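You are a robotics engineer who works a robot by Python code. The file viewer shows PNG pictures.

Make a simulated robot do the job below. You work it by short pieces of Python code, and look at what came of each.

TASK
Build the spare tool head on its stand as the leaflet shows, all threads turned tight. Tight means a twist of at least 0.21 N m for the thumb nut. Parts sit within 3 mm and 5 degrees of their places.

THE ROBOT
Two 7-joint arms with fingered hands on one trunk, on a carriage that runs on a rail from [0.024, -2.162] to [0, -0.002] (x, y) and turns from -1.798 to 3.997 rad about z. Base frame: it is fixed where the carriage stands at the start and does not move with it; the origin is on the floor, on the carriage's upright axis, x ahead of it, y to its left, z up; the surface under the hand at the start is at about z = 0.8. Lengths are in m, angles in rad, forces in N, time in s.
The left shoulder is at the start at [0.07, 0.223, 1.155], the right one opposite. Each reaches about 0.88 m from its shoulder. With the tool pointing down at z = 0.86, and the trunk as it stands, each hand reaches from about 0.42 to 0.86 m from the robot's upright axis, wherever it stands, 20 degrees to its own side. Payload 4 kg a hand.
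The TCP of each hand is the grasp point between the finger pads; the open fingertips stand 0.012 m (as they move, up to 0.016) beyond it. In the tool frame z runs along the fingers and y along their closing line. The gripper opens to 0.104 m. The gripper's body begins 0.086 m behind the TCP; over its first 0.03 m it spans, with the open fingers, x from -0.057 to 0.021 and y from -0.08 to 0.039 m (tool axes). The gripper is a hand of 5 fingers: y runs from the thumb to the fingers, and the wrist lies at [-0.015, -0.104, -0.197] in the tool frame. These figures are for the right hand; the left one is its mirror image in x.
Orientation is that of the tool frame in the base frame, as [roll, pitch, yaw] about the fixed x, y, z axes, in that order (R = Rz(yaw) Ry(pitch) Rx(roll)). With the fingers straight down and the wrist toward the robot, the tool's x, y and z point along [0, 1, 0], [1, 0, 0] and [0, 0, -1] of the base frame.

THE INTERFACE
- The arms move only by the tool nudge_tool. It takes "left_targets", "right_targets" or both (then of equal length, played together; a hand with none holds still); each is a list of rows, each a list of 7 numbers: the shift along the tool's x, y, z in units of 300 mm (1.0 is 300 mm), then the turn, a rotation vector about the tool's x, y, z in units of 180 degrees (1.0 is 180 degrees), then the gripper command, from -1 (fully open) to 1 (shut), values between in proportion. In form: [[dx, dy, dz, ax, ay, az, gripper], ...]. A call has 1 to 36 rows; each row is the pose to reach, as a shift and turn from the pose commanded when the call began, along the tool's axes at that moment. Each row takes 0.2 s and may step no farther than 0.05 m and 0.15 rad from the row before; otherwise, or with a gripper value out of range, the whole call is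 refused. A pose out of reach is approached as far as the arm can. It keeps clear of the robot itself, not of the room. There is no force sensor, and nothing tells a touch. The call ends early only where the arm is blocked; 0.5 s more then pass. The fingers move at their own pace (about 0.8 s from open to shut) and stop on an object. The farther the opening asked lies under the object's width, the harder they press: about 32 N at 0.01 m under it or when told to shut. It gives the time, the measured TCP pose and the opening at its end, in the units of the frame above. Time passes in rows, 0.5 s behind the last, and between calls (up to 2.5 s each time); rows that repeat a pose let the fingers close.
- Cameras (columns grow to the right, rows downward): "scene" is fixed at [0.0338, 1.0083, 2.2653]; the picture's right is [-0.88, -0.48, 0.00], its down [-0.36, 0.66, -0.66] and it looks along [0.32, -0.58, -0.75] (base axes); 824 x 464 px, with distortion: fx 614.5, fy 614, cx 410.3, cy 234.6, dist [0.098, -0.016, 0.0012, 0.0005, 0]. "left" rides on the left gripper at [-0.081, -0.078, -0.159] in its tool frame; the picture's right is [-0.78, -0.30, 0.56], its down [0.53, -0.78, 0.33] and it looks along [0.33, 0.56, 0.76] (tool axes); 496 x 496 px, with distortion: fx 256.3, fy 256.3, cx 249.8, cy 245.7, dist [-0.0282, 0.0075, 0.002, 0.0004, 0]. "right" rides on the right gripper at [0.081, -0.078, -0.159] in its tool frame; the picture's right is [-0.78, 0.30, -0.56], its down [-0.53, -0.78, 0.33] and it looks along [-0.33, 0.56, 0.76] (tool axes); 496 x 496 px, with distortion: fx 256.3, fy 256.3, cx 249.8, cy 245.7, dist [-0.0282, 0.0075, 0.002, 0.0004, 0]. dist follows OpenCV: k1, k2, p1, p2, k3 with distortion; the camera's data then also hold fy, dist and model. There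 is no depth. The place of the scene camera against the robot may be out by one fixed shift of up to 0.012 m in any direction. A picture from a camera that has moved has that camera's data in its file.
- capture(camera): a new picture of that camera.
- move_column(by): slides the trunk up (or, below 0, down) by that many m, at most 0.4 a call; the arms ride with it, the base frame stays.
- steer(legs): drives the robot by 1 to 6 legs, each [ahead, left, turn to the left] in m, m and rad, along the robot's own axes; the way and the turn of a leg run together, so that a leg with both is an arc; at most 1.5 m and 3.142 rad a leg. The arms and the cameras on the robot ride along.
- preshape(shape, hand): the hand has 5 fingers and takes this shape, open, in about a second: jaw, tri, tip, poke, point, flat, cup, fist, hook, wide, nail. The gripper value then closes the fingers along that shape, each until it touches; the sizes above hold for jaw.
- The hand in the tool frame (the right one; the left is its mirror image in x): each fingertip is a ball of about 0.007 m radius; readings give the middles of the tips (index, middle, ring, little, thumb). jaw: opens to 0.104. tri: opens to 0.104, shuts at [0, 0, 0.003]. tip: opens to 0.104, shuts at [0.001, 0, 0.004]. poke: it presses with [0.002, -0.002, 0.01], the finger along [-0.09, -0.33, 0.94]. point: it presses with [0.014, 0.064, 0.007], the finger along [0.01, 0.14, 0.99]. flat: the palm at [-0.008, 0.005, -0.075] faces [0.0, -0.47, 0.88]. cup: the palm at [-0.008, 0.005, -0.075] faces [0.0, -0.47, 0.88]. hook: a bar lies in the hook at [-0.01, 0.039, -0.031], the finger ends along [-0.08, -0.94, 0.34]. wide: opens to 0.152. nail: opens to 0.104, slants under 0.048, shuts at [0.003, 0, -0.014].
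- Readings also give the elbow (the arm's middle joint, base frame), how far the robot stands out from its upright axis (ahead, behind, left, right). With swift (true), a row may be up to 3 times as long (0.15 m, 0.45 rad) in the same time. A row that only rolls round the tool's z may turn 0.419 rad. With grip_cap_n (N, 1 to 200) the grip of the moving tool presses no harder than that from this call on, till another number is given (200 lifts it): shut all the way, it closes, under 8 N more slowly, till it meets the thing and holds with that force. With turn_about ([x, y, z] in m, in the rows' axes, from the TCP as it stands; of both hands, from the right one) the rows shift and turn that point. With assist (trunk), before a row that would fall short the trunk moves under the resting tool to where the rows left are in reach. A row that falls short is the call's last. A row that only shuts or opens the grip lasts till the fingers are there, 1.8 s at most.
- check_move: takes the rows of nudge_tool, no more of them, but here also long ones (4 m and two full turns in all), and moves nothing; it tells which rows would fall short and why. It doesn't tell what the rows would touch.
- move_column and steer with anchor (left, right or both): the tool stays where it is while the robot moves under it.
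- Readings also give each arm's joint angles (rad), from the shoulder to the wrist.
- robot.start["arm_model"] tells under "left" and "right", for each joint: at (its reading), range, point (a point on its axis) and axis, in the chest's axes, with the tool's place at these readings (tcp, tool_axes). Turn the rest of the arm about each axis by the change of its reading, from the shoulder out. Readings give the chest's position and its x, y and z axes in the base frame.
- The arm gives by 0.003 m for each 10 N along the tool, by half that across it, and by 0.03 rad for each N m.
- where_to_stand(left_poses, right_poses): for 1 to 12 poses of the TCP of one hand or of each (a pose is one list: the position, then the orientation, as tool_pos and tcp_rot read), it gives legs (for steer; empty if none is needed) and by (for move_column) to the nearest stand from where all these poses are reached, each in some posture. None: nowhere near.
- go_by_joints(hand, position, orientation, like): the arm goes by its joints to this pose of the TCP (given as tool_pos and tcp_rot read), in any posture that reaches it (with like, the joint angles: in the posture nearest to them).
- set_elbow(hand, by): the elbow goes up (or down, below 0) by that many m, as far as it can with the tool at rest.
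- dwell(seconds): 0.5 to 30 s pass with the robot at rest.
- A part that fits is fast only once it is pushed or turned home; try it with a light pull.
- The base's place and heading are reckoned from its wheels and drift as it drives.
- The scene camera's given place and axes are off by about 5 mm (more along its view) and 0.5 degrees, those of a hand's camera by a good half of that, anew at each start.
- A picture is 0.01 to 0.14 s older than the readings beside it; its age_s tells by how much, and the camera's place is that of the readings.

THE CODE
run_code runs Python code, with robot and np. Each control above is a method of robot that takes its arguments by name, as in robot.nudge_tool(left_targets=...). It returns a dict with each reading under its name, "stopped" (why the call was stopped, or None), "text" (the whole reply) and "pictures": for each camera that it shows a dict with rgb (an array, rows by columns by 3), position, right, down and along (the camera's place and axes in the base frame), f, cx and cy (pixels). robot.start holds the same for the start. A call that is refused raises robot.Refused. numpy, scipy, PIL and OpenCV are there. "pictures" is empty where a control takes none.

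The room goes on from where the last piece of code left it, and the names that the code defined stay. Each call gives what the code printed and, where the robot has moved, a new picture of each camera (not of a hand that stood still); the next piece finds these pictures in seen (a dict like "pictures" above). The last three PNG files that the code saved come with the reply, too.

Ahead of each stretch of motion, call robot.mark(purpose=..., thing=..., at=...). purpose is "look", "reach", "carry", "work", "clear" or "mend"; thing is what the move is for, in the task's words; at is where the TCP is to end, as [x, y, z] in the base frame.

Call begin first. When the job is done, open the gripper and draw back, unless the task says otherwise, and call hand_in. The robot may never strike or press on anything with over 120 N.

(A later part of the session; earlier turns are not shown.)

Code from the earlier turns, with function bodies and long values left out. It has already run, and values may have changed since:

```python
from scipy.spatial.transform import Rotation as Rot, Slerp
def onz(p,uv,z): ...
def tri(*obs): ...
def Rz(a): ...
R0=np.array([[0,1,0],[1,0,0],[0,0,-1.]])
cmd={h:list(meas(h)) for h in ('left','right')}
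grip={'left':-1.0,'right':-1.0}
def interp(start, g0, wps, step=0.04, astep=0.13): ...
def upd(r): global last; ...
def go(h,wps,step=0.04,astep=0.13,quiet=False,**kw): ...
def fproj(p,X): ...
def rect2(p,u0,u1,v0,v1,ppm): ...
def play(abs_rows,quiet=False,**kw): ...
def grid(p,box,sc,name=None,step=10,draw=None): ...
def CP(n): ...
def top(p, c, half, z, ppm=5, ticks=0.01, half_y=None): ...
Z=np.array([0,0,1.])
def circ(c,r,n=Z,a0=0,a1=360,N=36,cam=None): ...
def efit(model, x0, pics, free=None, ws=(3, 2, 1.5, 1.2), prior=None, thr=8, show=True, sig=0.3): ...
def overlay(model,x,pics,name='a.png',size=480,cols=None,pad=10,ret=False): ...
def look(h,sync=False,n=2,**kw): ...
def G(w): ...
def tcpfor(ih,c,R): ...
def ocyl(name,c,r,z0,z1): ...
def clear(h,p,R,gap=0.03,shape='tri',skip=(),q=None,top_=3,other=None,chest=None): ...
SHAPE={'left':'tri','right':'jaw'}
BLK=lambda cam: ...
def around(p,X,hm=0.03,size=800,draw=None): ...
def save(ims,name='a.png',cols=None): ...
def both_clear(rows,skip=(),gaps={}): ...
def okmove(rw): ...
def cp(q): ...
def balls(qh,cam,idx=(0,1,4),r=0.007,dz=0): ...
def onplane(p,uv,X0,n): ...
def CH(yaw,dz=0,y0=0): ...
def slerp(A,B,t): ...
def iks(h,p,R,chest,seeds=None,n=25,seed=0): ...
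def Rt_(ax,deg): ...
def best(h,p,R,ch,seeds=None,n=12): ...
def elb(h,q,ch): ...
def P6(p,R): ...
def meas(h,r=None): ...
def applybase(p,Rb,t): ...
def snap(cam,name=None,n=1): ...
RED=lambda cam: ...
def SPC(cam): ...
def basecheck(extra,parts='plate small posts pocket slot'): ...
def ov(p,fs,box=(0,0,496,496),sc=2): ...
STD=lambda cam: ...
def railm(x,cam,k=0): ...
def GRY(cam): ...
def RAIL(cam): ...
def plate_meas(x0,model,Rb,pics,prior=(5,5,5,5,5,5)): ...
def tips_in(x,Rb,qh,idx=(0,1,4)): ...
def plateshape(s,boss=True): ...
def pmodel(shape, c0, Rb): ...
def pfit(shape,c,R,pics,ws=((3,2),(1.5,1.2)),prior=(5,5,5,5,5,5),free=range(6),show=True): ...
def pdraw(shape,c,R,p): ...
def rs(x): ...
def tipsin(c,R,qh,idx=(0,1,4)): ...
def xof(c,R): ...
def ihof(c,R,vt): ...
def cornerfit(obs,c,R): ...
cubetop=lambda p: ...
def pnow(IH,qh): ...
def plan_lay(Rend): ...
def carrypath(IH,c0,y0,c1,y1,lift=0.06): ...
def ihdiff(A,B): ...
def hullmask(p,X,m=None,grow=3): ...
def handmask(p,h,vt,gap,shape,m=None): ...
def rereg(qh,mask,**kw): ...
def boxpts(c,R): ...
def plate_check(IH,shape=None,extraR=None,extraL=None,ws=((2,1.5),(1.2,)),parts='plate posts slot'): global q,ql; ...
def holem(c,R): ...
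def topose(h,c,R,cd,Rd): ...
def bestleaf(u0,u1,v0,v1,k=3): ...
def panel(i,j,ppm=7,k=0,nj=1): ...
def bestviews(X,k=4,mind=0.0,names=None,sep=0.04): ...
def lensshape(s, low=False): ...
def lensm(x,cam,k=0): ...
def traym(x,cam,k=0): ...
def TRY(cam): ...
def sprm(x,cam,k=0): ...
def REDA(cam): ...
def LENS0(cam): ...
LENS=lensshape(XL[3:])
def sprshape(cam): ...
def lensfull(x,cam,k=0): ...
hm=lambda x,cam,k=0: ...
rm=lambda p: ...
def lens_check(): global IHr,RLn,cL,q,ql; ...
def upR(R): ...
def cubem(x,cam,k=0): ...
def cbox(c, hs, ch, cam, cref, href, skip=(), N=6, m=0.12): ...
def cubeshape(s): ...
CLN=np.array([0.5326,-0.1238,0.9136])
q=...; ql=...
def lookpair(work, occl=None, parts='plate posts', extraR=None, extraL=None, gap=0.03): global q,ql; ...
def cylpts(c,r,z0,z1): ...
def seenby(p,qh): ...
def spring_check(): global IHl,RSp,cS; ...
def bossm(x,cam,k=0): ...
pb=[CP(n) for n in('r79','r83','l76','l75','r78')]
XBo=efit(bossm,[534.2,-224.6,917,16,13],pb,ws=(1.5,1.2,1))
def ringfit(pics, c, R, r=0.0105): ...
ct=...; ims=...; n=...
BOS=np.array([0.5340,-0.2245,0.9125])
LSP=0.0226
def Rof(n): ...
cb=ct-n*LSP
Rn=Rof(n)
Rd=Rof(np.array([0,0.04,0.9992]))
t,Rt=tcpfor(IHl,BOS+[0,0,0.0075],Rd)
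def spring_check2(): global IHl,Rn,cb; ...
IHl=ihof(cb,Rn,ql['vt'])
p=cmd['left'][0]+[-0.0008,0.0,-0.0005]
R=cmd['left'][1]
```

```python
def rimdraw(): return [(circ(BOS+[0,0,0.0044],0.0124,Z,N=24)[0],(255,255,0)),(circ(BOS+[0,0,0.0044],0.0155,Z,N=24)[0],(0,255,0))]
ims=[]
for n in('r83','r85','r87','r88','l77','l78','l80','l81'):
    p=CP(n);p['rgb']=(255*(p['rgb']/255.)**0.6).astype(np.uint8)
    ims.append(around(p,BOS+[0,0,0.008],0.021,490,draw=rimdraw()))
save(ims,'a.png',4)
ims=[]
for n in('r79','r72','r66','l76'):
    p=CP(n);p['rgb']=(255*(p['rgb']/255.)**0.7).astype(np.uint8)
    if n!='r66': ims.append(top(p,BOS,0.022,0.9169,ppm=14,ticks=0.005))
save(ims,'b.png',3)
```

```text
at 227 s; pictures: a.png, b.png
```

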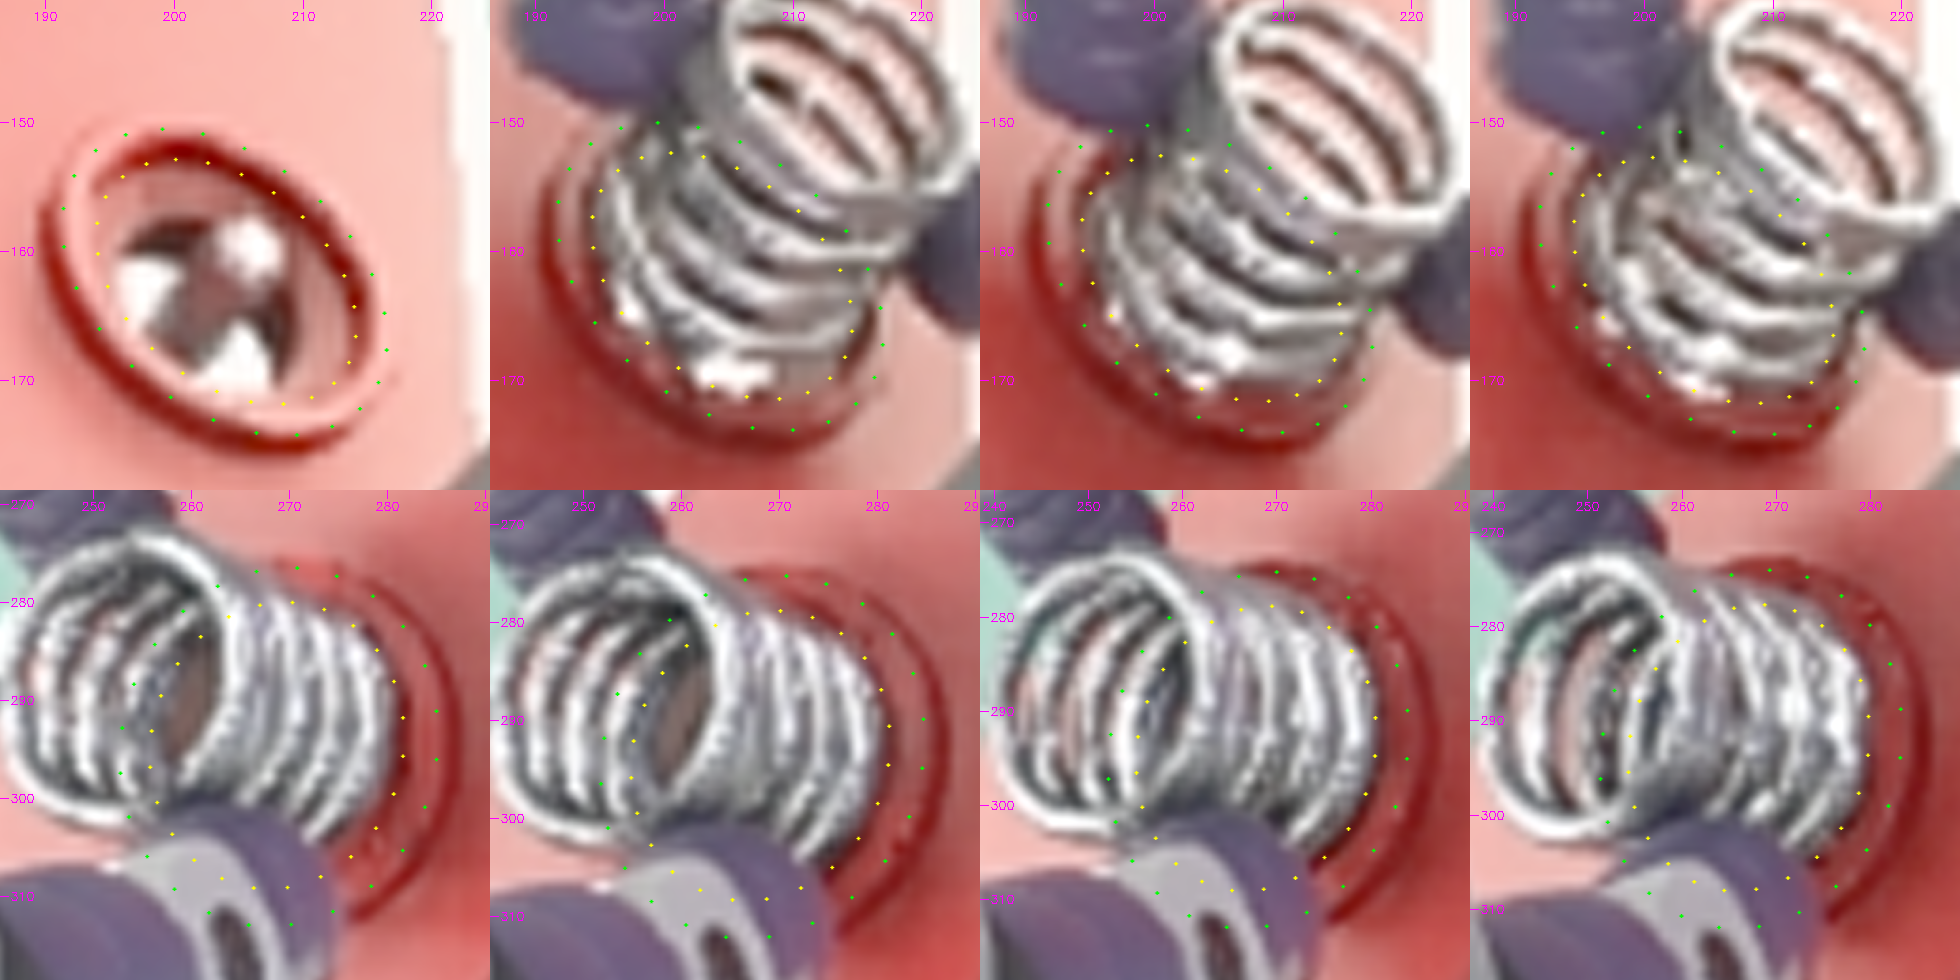

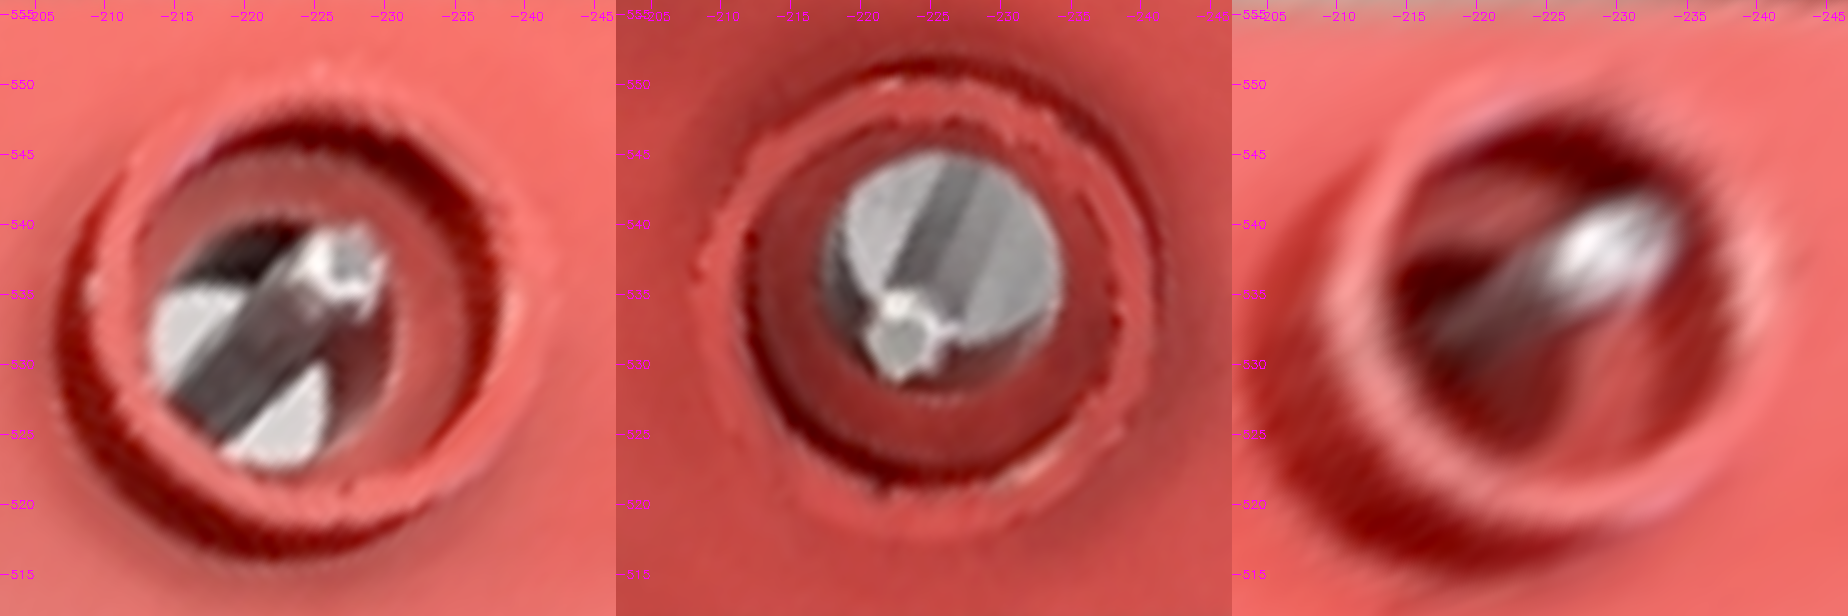

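```python
BOS=np.array([0.5342,-0.2249,0.9125])
p=cmd['left'][0]+[-0.0016,0.0003,0.0005];R=cmd['left'][1]
r=go('left',[(p,R,None,0.0009)],quiet=True);spring_check2()
```

```text
r89 reg: leaf 71 edges 324 med px 0.15 d mm [ 0.5 -0.7  0.4] sd [0.11 0.11 0.17]
  vis tcp [ 535.4 -382.7  969.6] vis-cmd [-0.1 -1.1  0.7] [-0.15  0.08 -0.11]
l82 reg: leaf 0 edges 493 med px 0.18 d mm [-0.3 -0.2 -0.1] sd [0.08 0.1  0.13]
  vis tcp [ 531.3 -223.4  935.7] vis-cmd [1.  1.3 1.6] [ 0.15  0.02 -0.01]
ring [ 534.3 -223.9  941.1] r 10.57 axis [0.043 0.054 0.998] -355
bottom - seat [-0.9 -0.2  6. ]  by in-hand pose [0.1 1.7 4.7] [-0.026 -0.042  0.999]
at 228 s; pictures: scene, a.png
```

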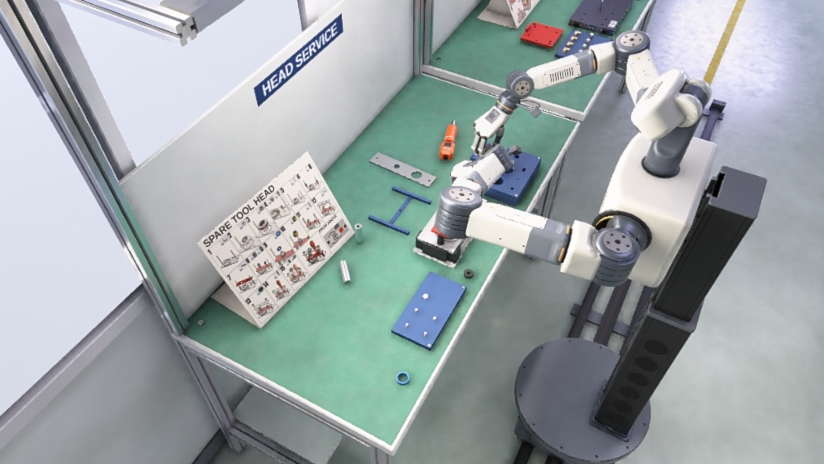

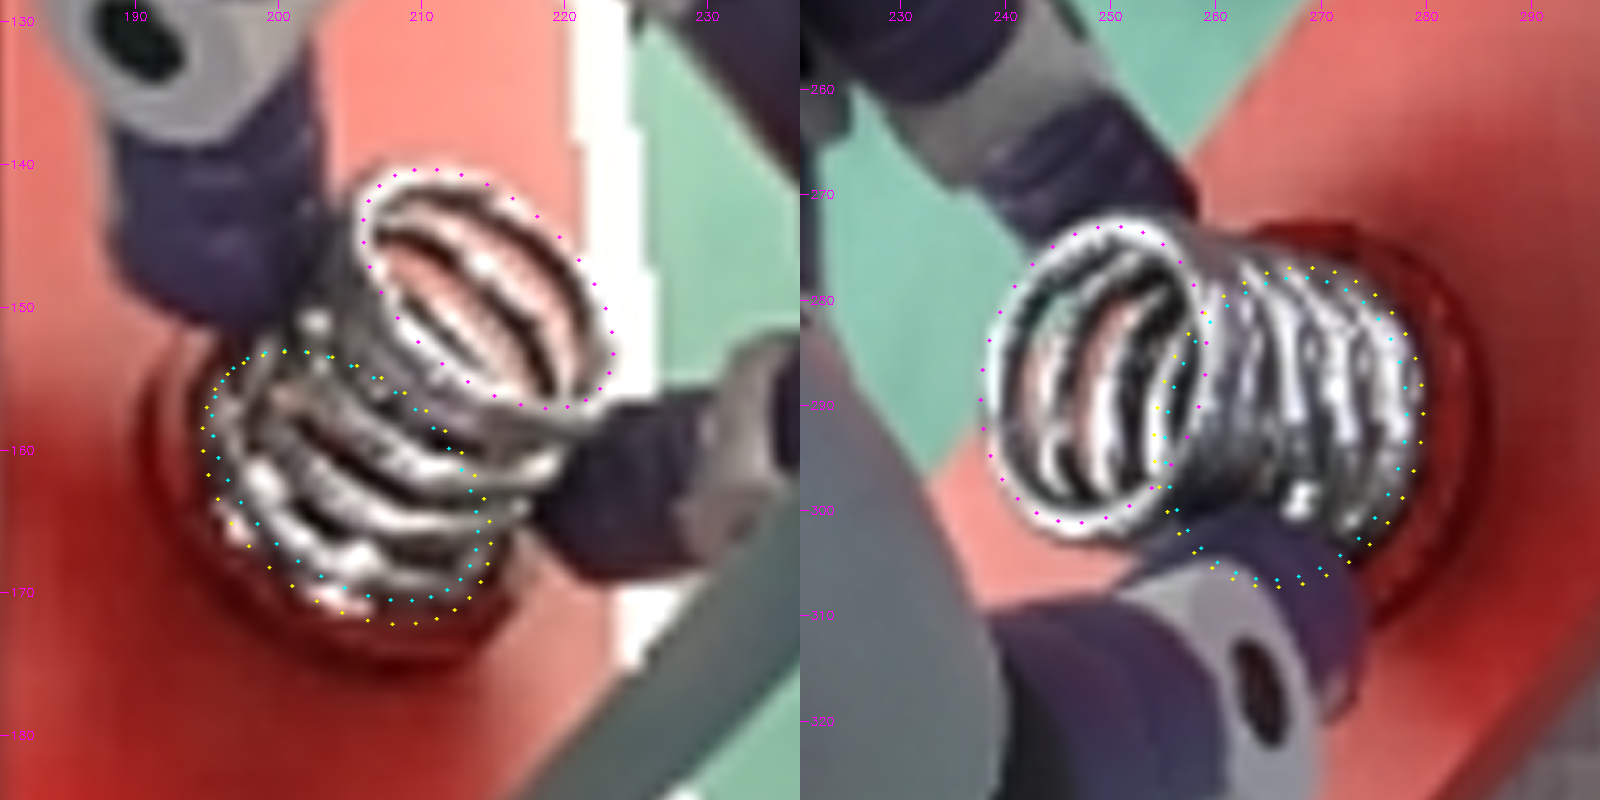

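```python
def multi(b,ppm=10,k=4):
    n=bestleaf(*b,k=k);print(n);return [rect2(CP(a),*b,ppm) for a in n]
b4=(0.01+3*0.1617,0.02+4*0.1617,0.12,0.42);b8=(0.01+1*0.1617,0.02+2*0.1617,0.41,0.71)
save(multi(b4,7,4)+multi(b8,7,4),'a.png',4)
```

```text
['l1', 'l4', 'l18', 'l3']
['l45', 'l46', 'l2', 'l13']
at 228 s; pictures: a.png
```

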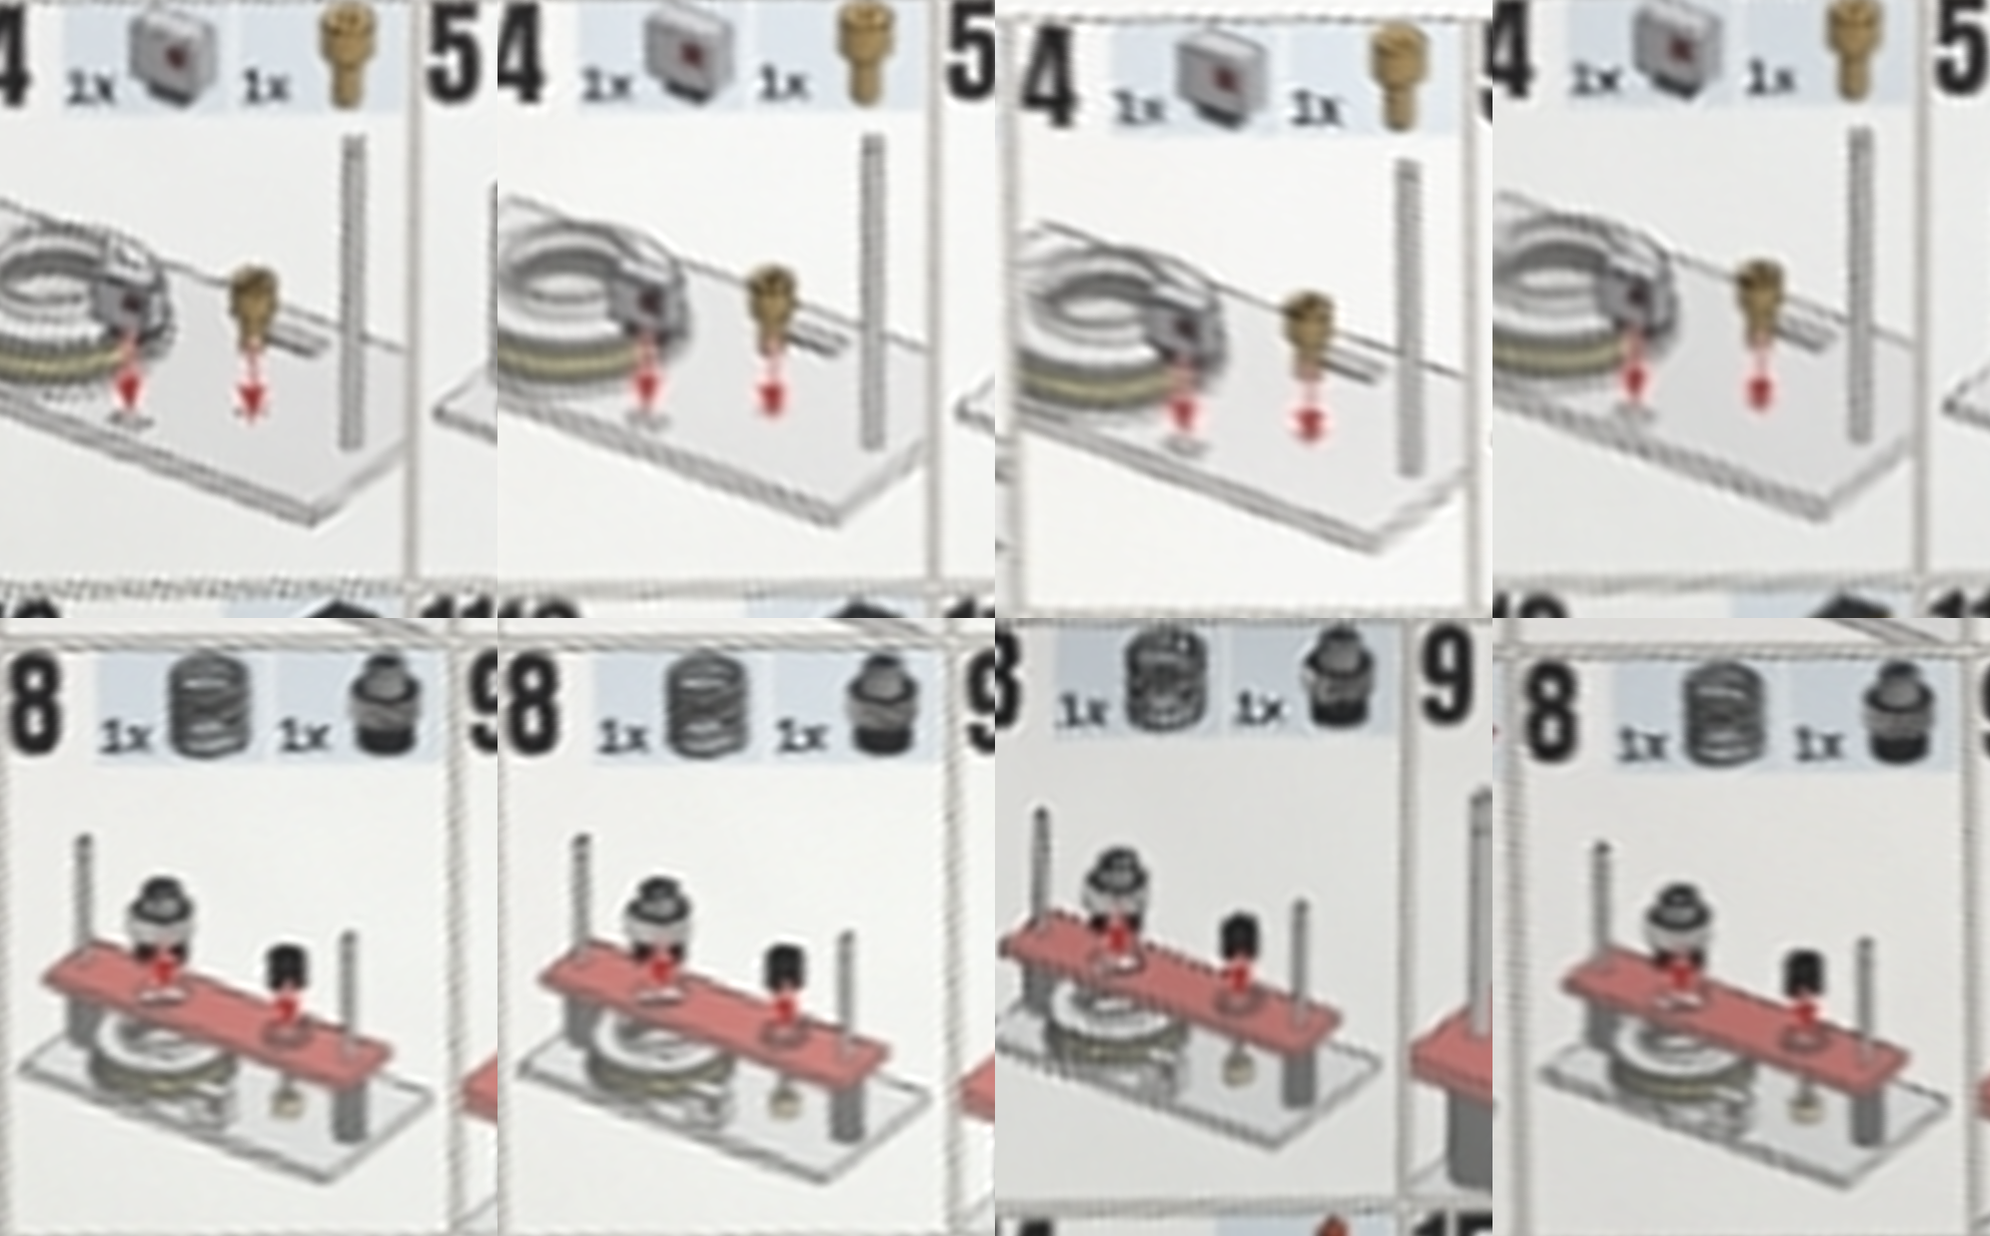

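```python
p=cmd['left'][0]+[0,0,0.0036];R=cmd['left'][1]
r=go('left',[(p,R,None,0.002)],quiet=True);spring_check2()
ims=[]
for p in(q,ql):
    a=cp(p);a['rgb']=(255*(p['rgb']/255.)**0.6).astype(np.uint8);ims.append(around(a,BOS+[0,0,0.008],0.021,700,draw=[(circ(BOS+[0,0,0.0044],0.0132,Z,N=24)[0],(255,255,0))]))
save(ims,'b.png')
```

```text
r90 reg: leaf 71 edges 332 med px 0.13 d mm [ 0.6 -0.7  0.3] sd [0.11 0.1  0.17]
  vis tcp [ 535.8 -383.1  969.1] vis-cmd [ 0.3 -1.5  0.2] [-0.11  0.11 -0.11]
l83 reg: leaf 0 edges 494 med px 0.19 d mm [-0.8 -0.9 -0.8] sd [0.08 0.1  0.14]
  vis tcp [ 530.5 -224.   937. ] vis-cmd [ 0.2  0.7 -0.8] [ 0.19  0.15 -0.06]
ring [ 533.6 -225.   941.4] r 10.66 axis [0.042 0.022 0.999] -361
bottom - seat [-1.6 -0.6  6.3]  by in-hand pose [-0.8  1.1  5.9] [-0.024 -0.043  0.999]
at 228 s; pictures: scene, a.png, b.png
```

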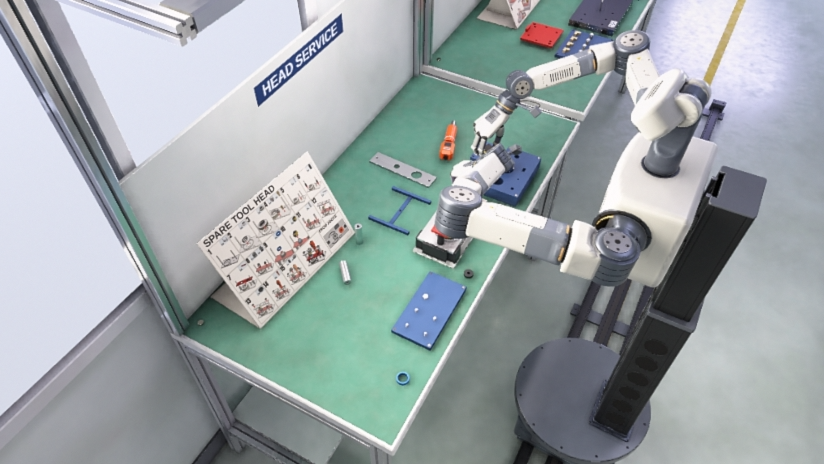

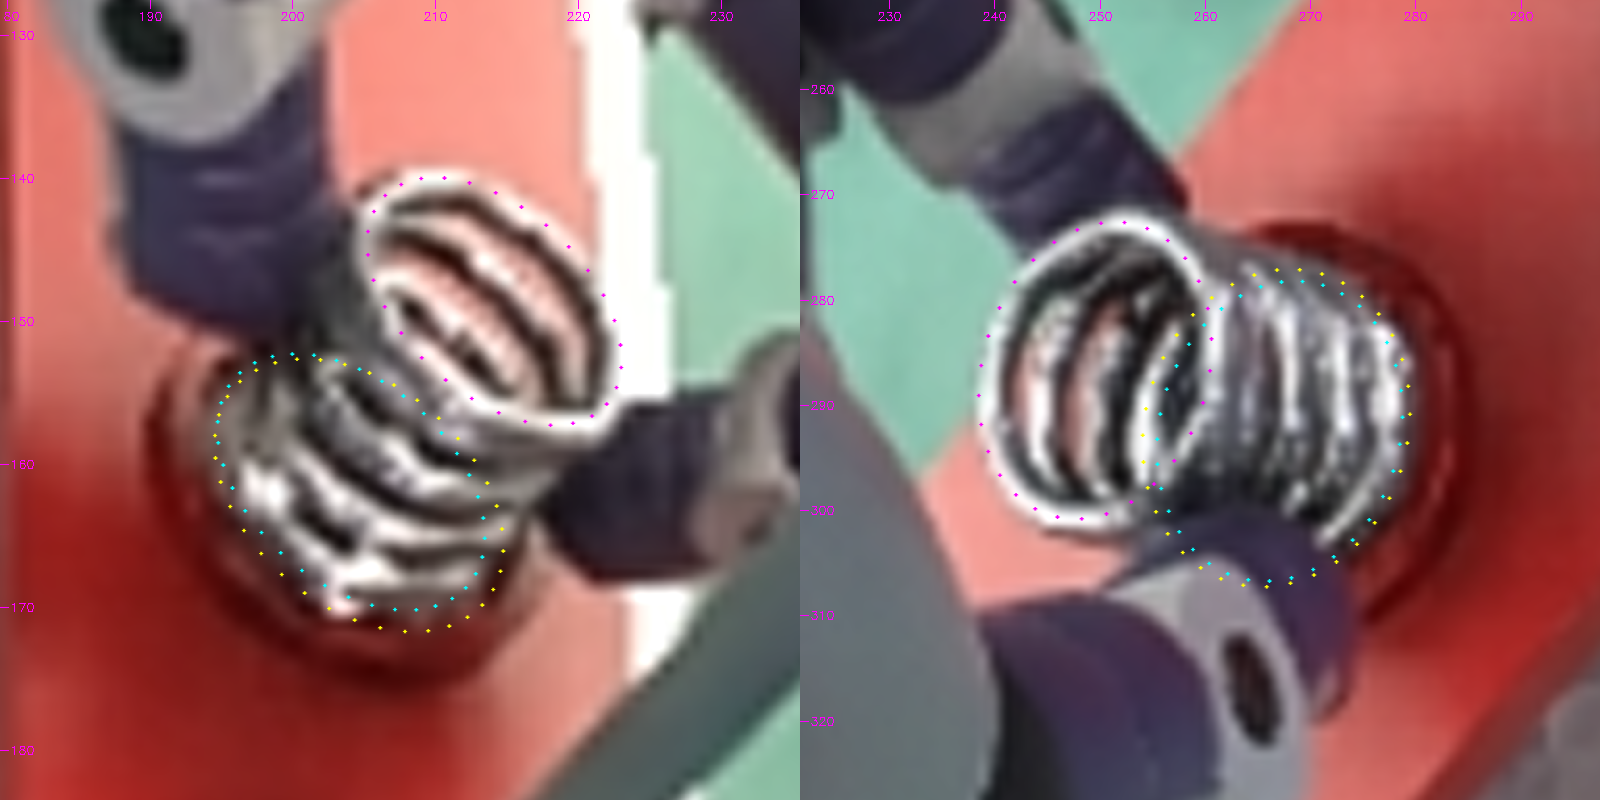

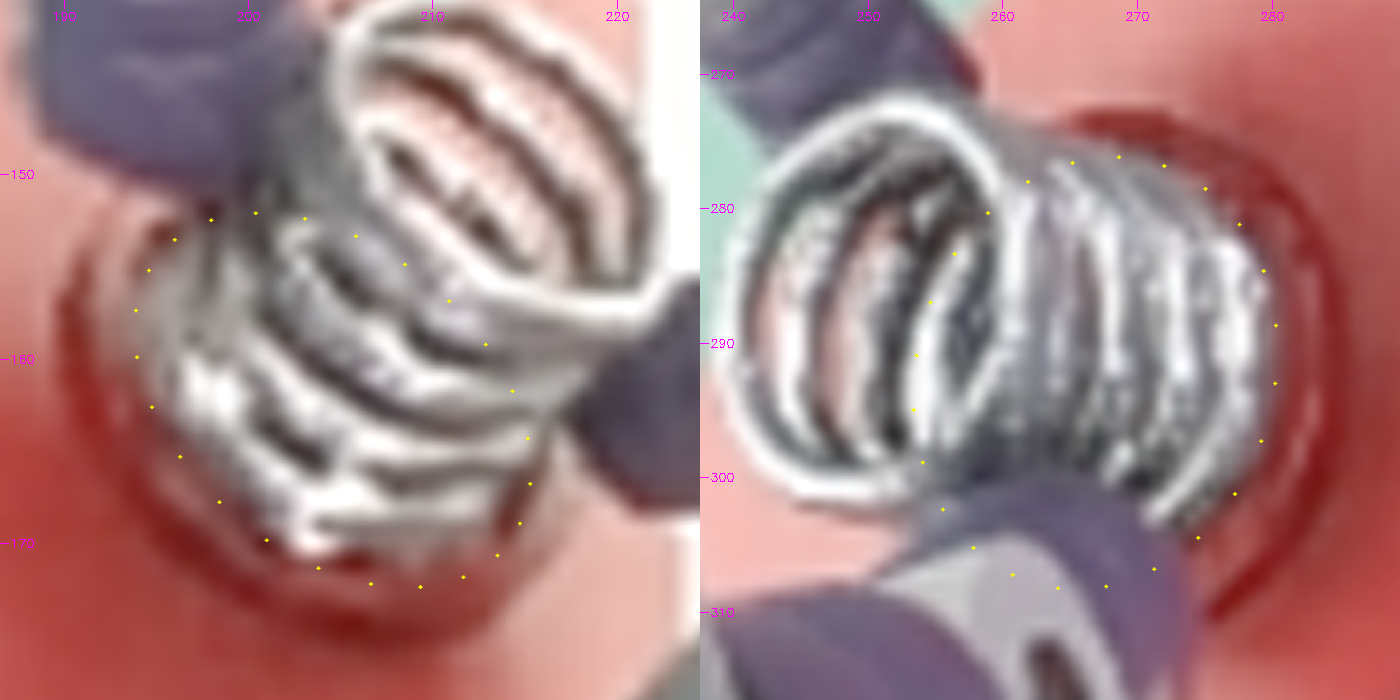

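```python
p=cmd['left'][0]+[0.0004,0.002,0.0003];R=cmd['left'][1]
r=go('left',[(p,R,None),(p-[0,0,0.0055],R,None,0.0012)],quiet=True);spring_check2()
```

```text
r91 reg: leaf 73 edges 296 med px 0.14 d mm [ 0.7 -0.8  0.2] sd [0.11 0.11 0.18]
  vis tcp [ 535.6 -383.2  969.2] vis-cmd [ 0.1 -1.5  0.3] [-0.1   0.11 -0.11]
l84 reg: leaf 0 edges 468 med px 0.22 d mm [ 0.8 -1.1  0. ] sd [0.11 0.09 0.17]
  vis tcp [ 530.2 -222.2  932.9] vis-cmd [-0.5  0.5  0.4] [ 0.26  0.08 -0.1 ]
ring [ 536.6 -113.   938.8] r 10.33 axis [-0.068  0.71   0.701] -323
bottom - seat [ 4.  95.9 10.4]  by in-hand pose [-1.   2.9  1.9] [-0.025 -0.044  0.999]
at 230 s; pictures: scene, left, a.png
```

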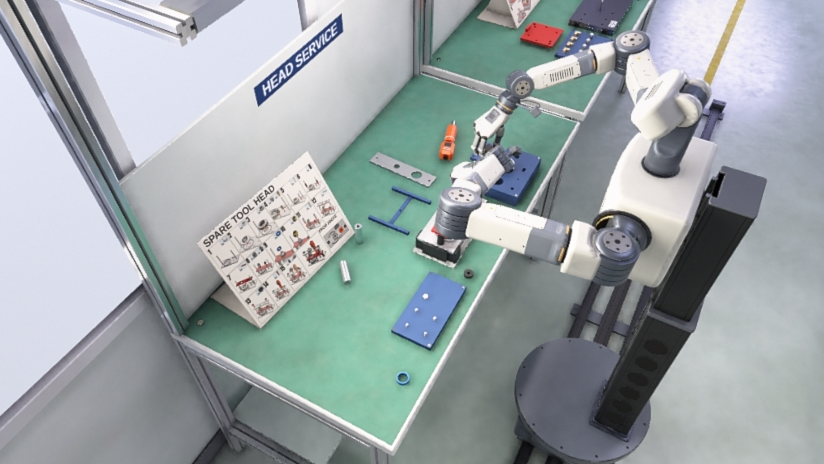

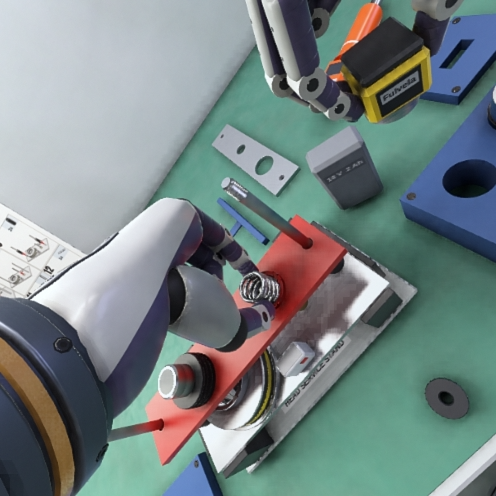

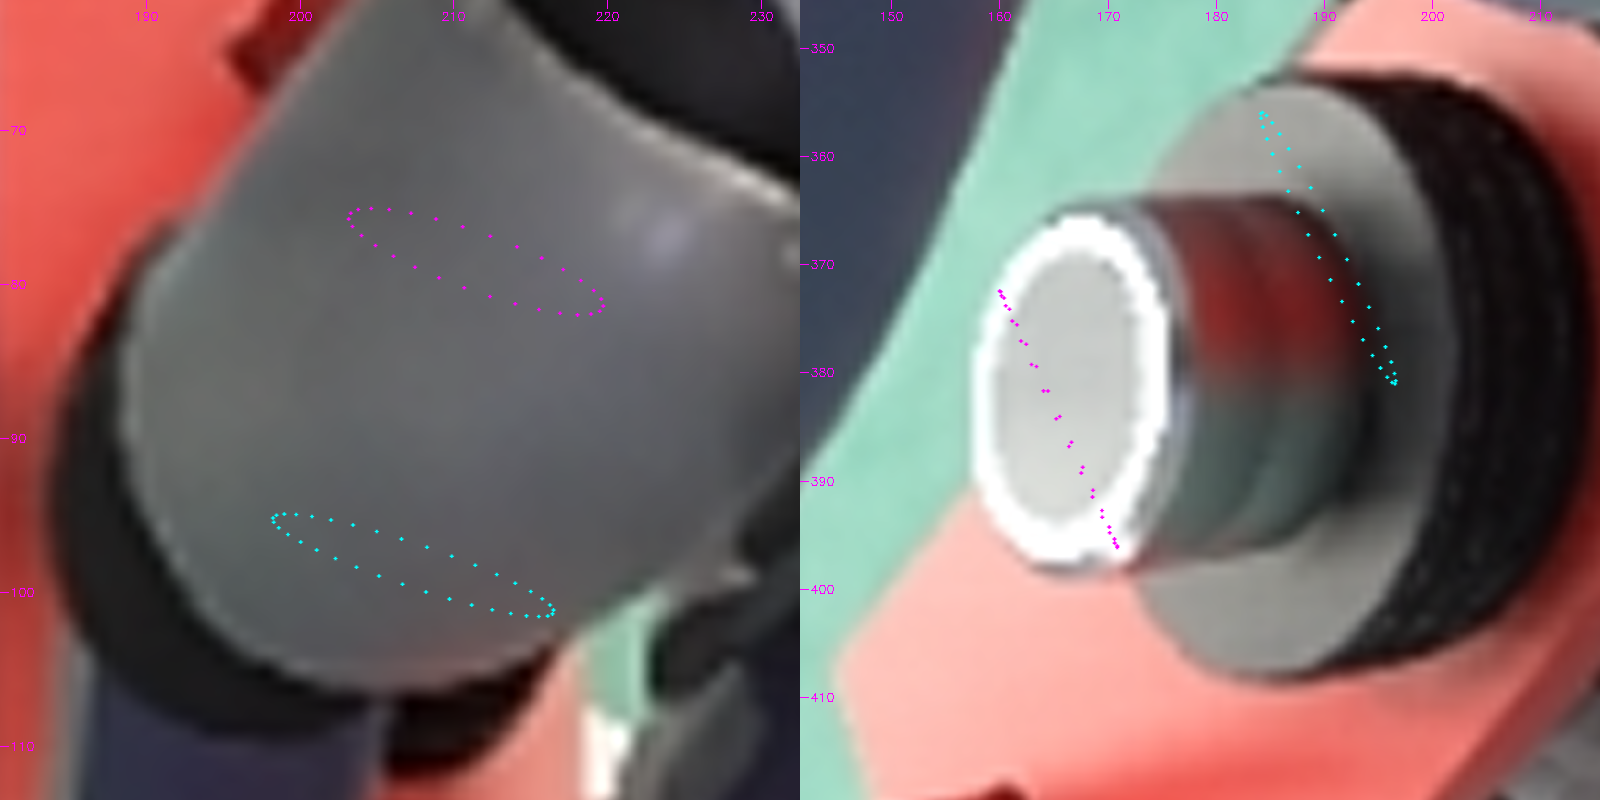

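```python
def ringfit(pics,c,R,r=0.0106):
    from scipy.ndimage import map_coordinates,gaussian_filter
    from scipy.optimize import minimize
    G_=[gaussian_filter(p['rgb'].astype(float).min(2),0.6) for p in pics]
    def ring(x): 
        n=Rot.from_rotvec(np.radians([x[3],x[4],0])).as_matrix()@R[:,2];return circ(c+x[:3]/1e3,x[5]/1e3,n,N=60)[0],n
    def f(x): return -sum(map_coordinates(g,fproj(p,ring(x)[0]).T[::-1],order=1).mean() for g,p in zip(G_,pics))+5*(x[5]-r*1e3)**2+0.3*(x[:3]**2).sum()
    rs=np.random.RandomState(0);b=min((minimize(f,np.r_[rs.normal(0,1,3),rs.normal(0,4,2),r*1e3],method='Powell') for _ in range(20)),key=lambda s:s.fun)
    W,n=ring(b.x);print('ring',((c+b.x[:3]/1e3)*1e3).round(1),'r',b.x[5].round(2),'axis',n.round(3),round(b.fun));return c+b.x[:3]/1e3,n,W
r=go('left',[(cmd['left'][0]-[0,0,0.002],cmd['left'][1],None,0.001)],quiet=True);spring_check2()
```

```text
r92 reg: leaf 76 edges 305 med px 0.15 d mm [ 0.6 -0.8  0.2] sd [0.11 0.11 0.18]
  vis tcp [ 535.5 -383.2  969.5] vis-cmd [-0.  -1.6  0.6] [-0.11  0.08 -0.11]
l85 reg: leaf 0 edges 473 med px 0.21 d mm [-0.2  0.5  1. ] sd [0.11 0.09 0.16]
  vis tcp [ 530.1 -221.8  932.6] vis-cmd [-0.7  0.9  2. ] [ 0.17 -0.01 -0.08]
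ring [ 532.6 -223.8  937.3] r 10.66 axis [ 0.042 -0.052  0.998] -345
bottom - seat [-2.6  2.2  2.3]  by in-hand pose [-1.2  3.3  1.5] [-0.027 -0.042  0.999]
at 230 s; pictures: scene, a.png
```

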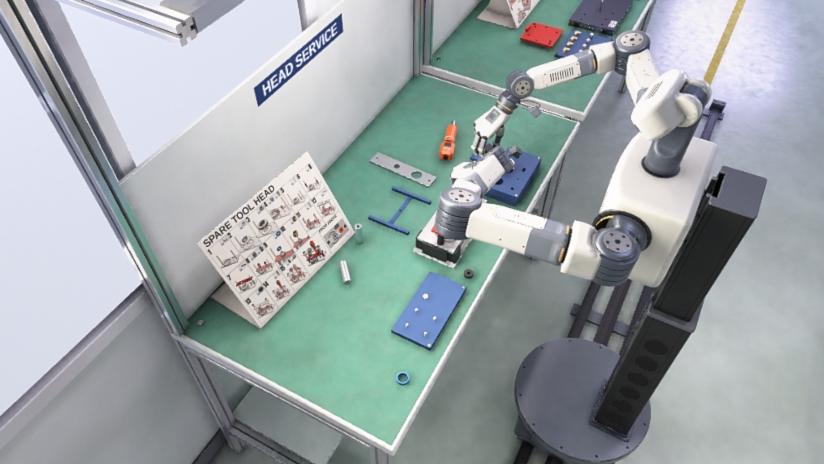

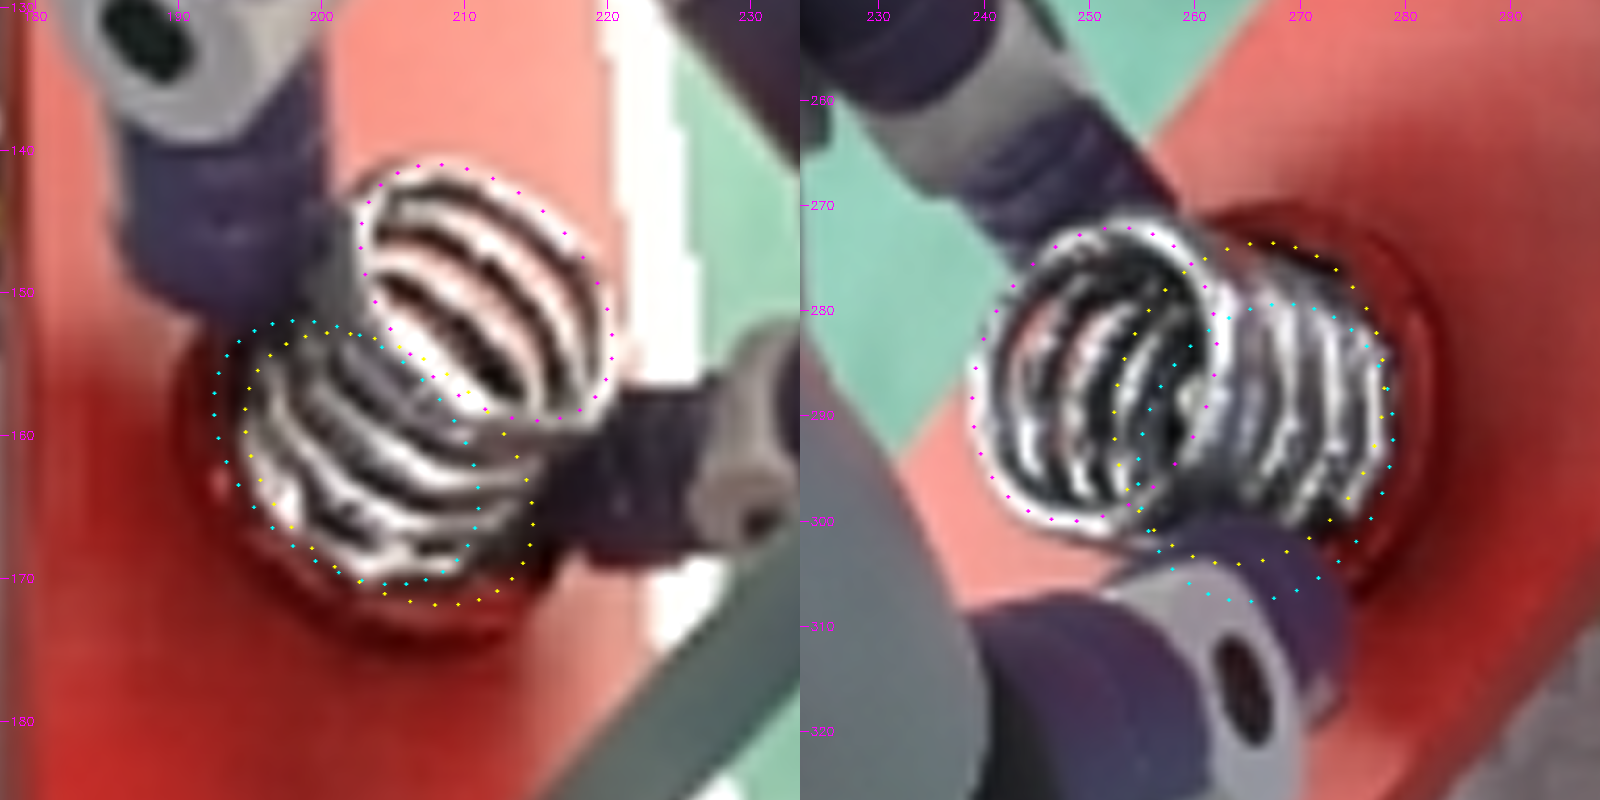

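```python
sc=look('scene');X,e=tri((CP('l0'),(310.7,447.8)),(sc,(403,378)));print(X,e,onz(CP('l0'),np.array((310.7,447.8)),0.8095))
BRc=onz(CP('l0'),np.array((310.7,447.8)),0.8095)
ocyl('spring',BOS,0.012,0.9125,0.938)
p0,R0c=cmd['left'];RB_=Rz(-25)@R0
rl=[(p0+[0,0,0.001],R0c,G(0.033))]*2+interp((p0+[0,0,0.001],R0c),G(0.033),[(p0+[0,0,0.026],R0c,None,0.009),([0.495,-0.195,0.975],Rz(-24)@R0,None),([0.462,-0.11,0.975],Rz(-34)@R0,None),([0.455,-0.02,0.96],Rz(-42)@R0,None),([0.445,0.16,0.925],Rz(-35)@R0,G(0.045)),([BRc[0],BRc[1]-0.03,0.885],RB_,None),([BRc[0],BRc[1],0.86],RB_,None)],0.042,0.135)
rw={'left':rl};both_clear(rw,gaps={'left':0.033,'right':0.034},skip=('red','boss','bit'))
if okmove(rw):
    robot.mark(purpose='reach',thing='blue ring',at=[float(BRc[0]),float(BRc[1]),0.812])
    r=play(rw)
    r=upd(robot.preshape(shape='tri',hand='left'));SHAPE['left']='tri';grip['left']=-1
    q=look('right',parts='plate posts',extra=[REDA,BLK,RAIL]);ql=look('left',parts='plate posts',extra=[TRY])
    save([around(q,BOS+[0,0,0.01],0.03,660),around(ql,BRc,0.04,660),around(q,CLN+[0,0,0.015],0.04,660,draw=[pdraw(LENS,CLN,np.eye(3),q)])],'a.png')
```

```text
[0.4263 0.3515 0.8026] [array([0.5, 0.7]), array([-0.4, -0.1])] [0.4282 0.3486 0.8095]
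rows {'left': 23} [(-1.0, 'left', 'spring', 'index', 0), (16.4, 'left', 'postR', 'palm', 0), (18.9, 'left', 'postL', 'little', 10), (33.2, 'left', 'spR', 'index', 0), (33.8, 'left', 'lenstop', 'index', 9), (38.9, 'left', 'sensor', 'thumb', 0), (40.3, 'left', 'lens', 'index', 9)] {'left': np.float64(0.0001)} {'left': [1.8, 1.7, -2.3, 1.7, 1.9, -0.5, -0.6]}
every row is in reach
left pos [0.4284 0.35   0.8584] err mm [ 0.2  1.4 -1.6] rot err deg [-0.14 -0.03 -0.22] gap 0.0445 t 236.0
r93 reg: leaf 77 edges 481 med px 0.19 d mm [ 0.5 -0.7  0. ] sd [0.09 0.09 0.17]
  vis tcp [ 535.8 -383.   969.1] vis-cmd [ 0.3 -1.3  0.2] [-0.12  0.07 -0.1 ]
l86 reg: leaf 42 edges 64 med px 0.08 d mm [-0.6 -1.2  0.8] sd [0.08 0.16 0.32]
  vis tcp [426.9 351.1 859.4] vis-cmd [-1.3  2.5 -0.6] [ 0.06 -0.16 -0.  ]
at 237 s; pictures: scene, left, a.png
```

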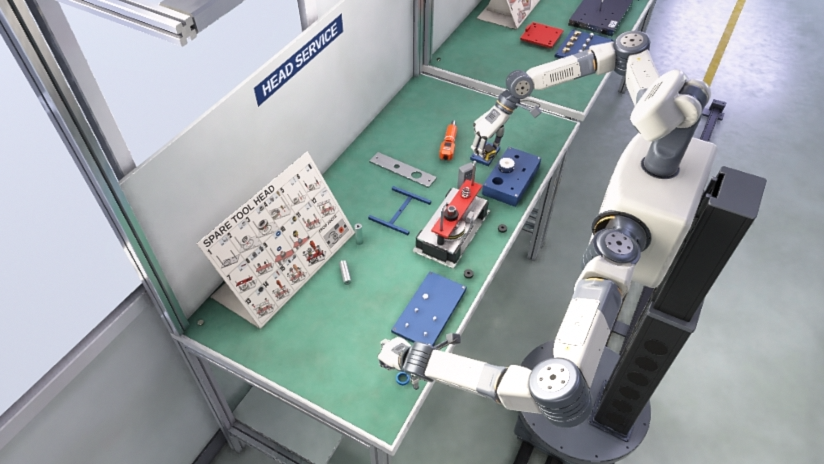

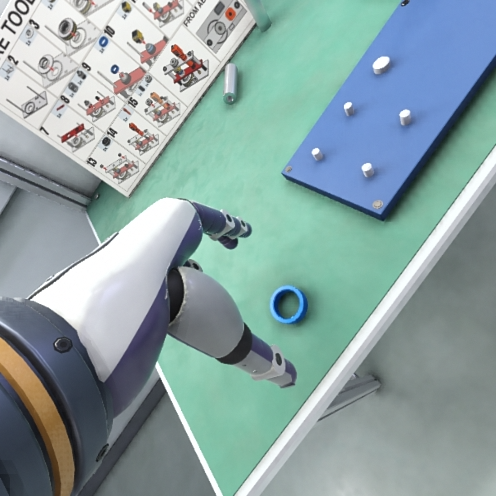

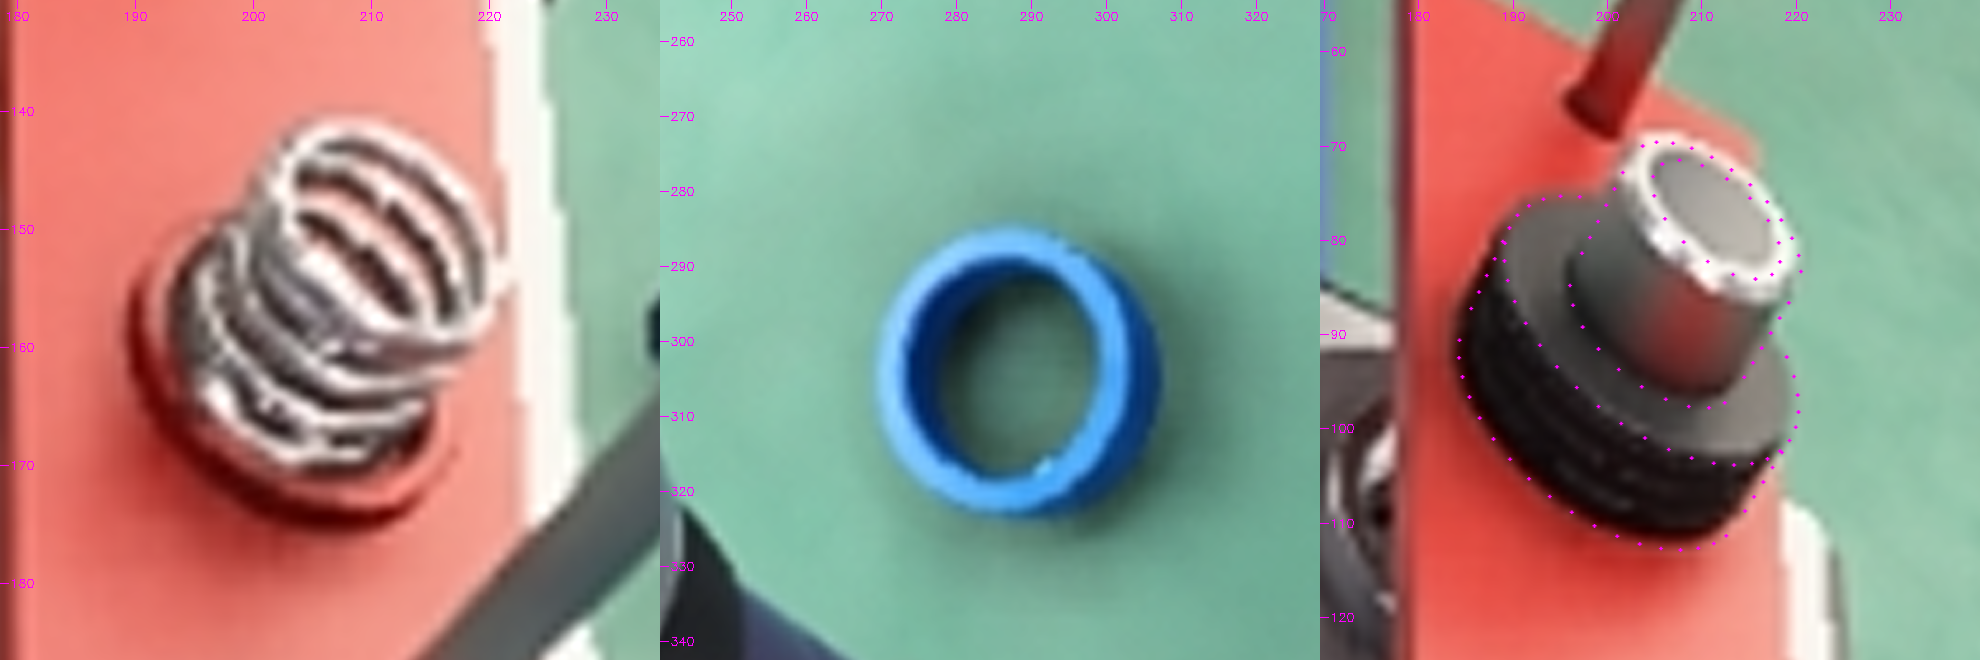

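```python
import inspect
save([grid(ql,(0,0,496,496),2,step=0),grid(ql,(236,254,336,354),9)],'a.png')
```

```text
at 237 s; pictures: a.png
```

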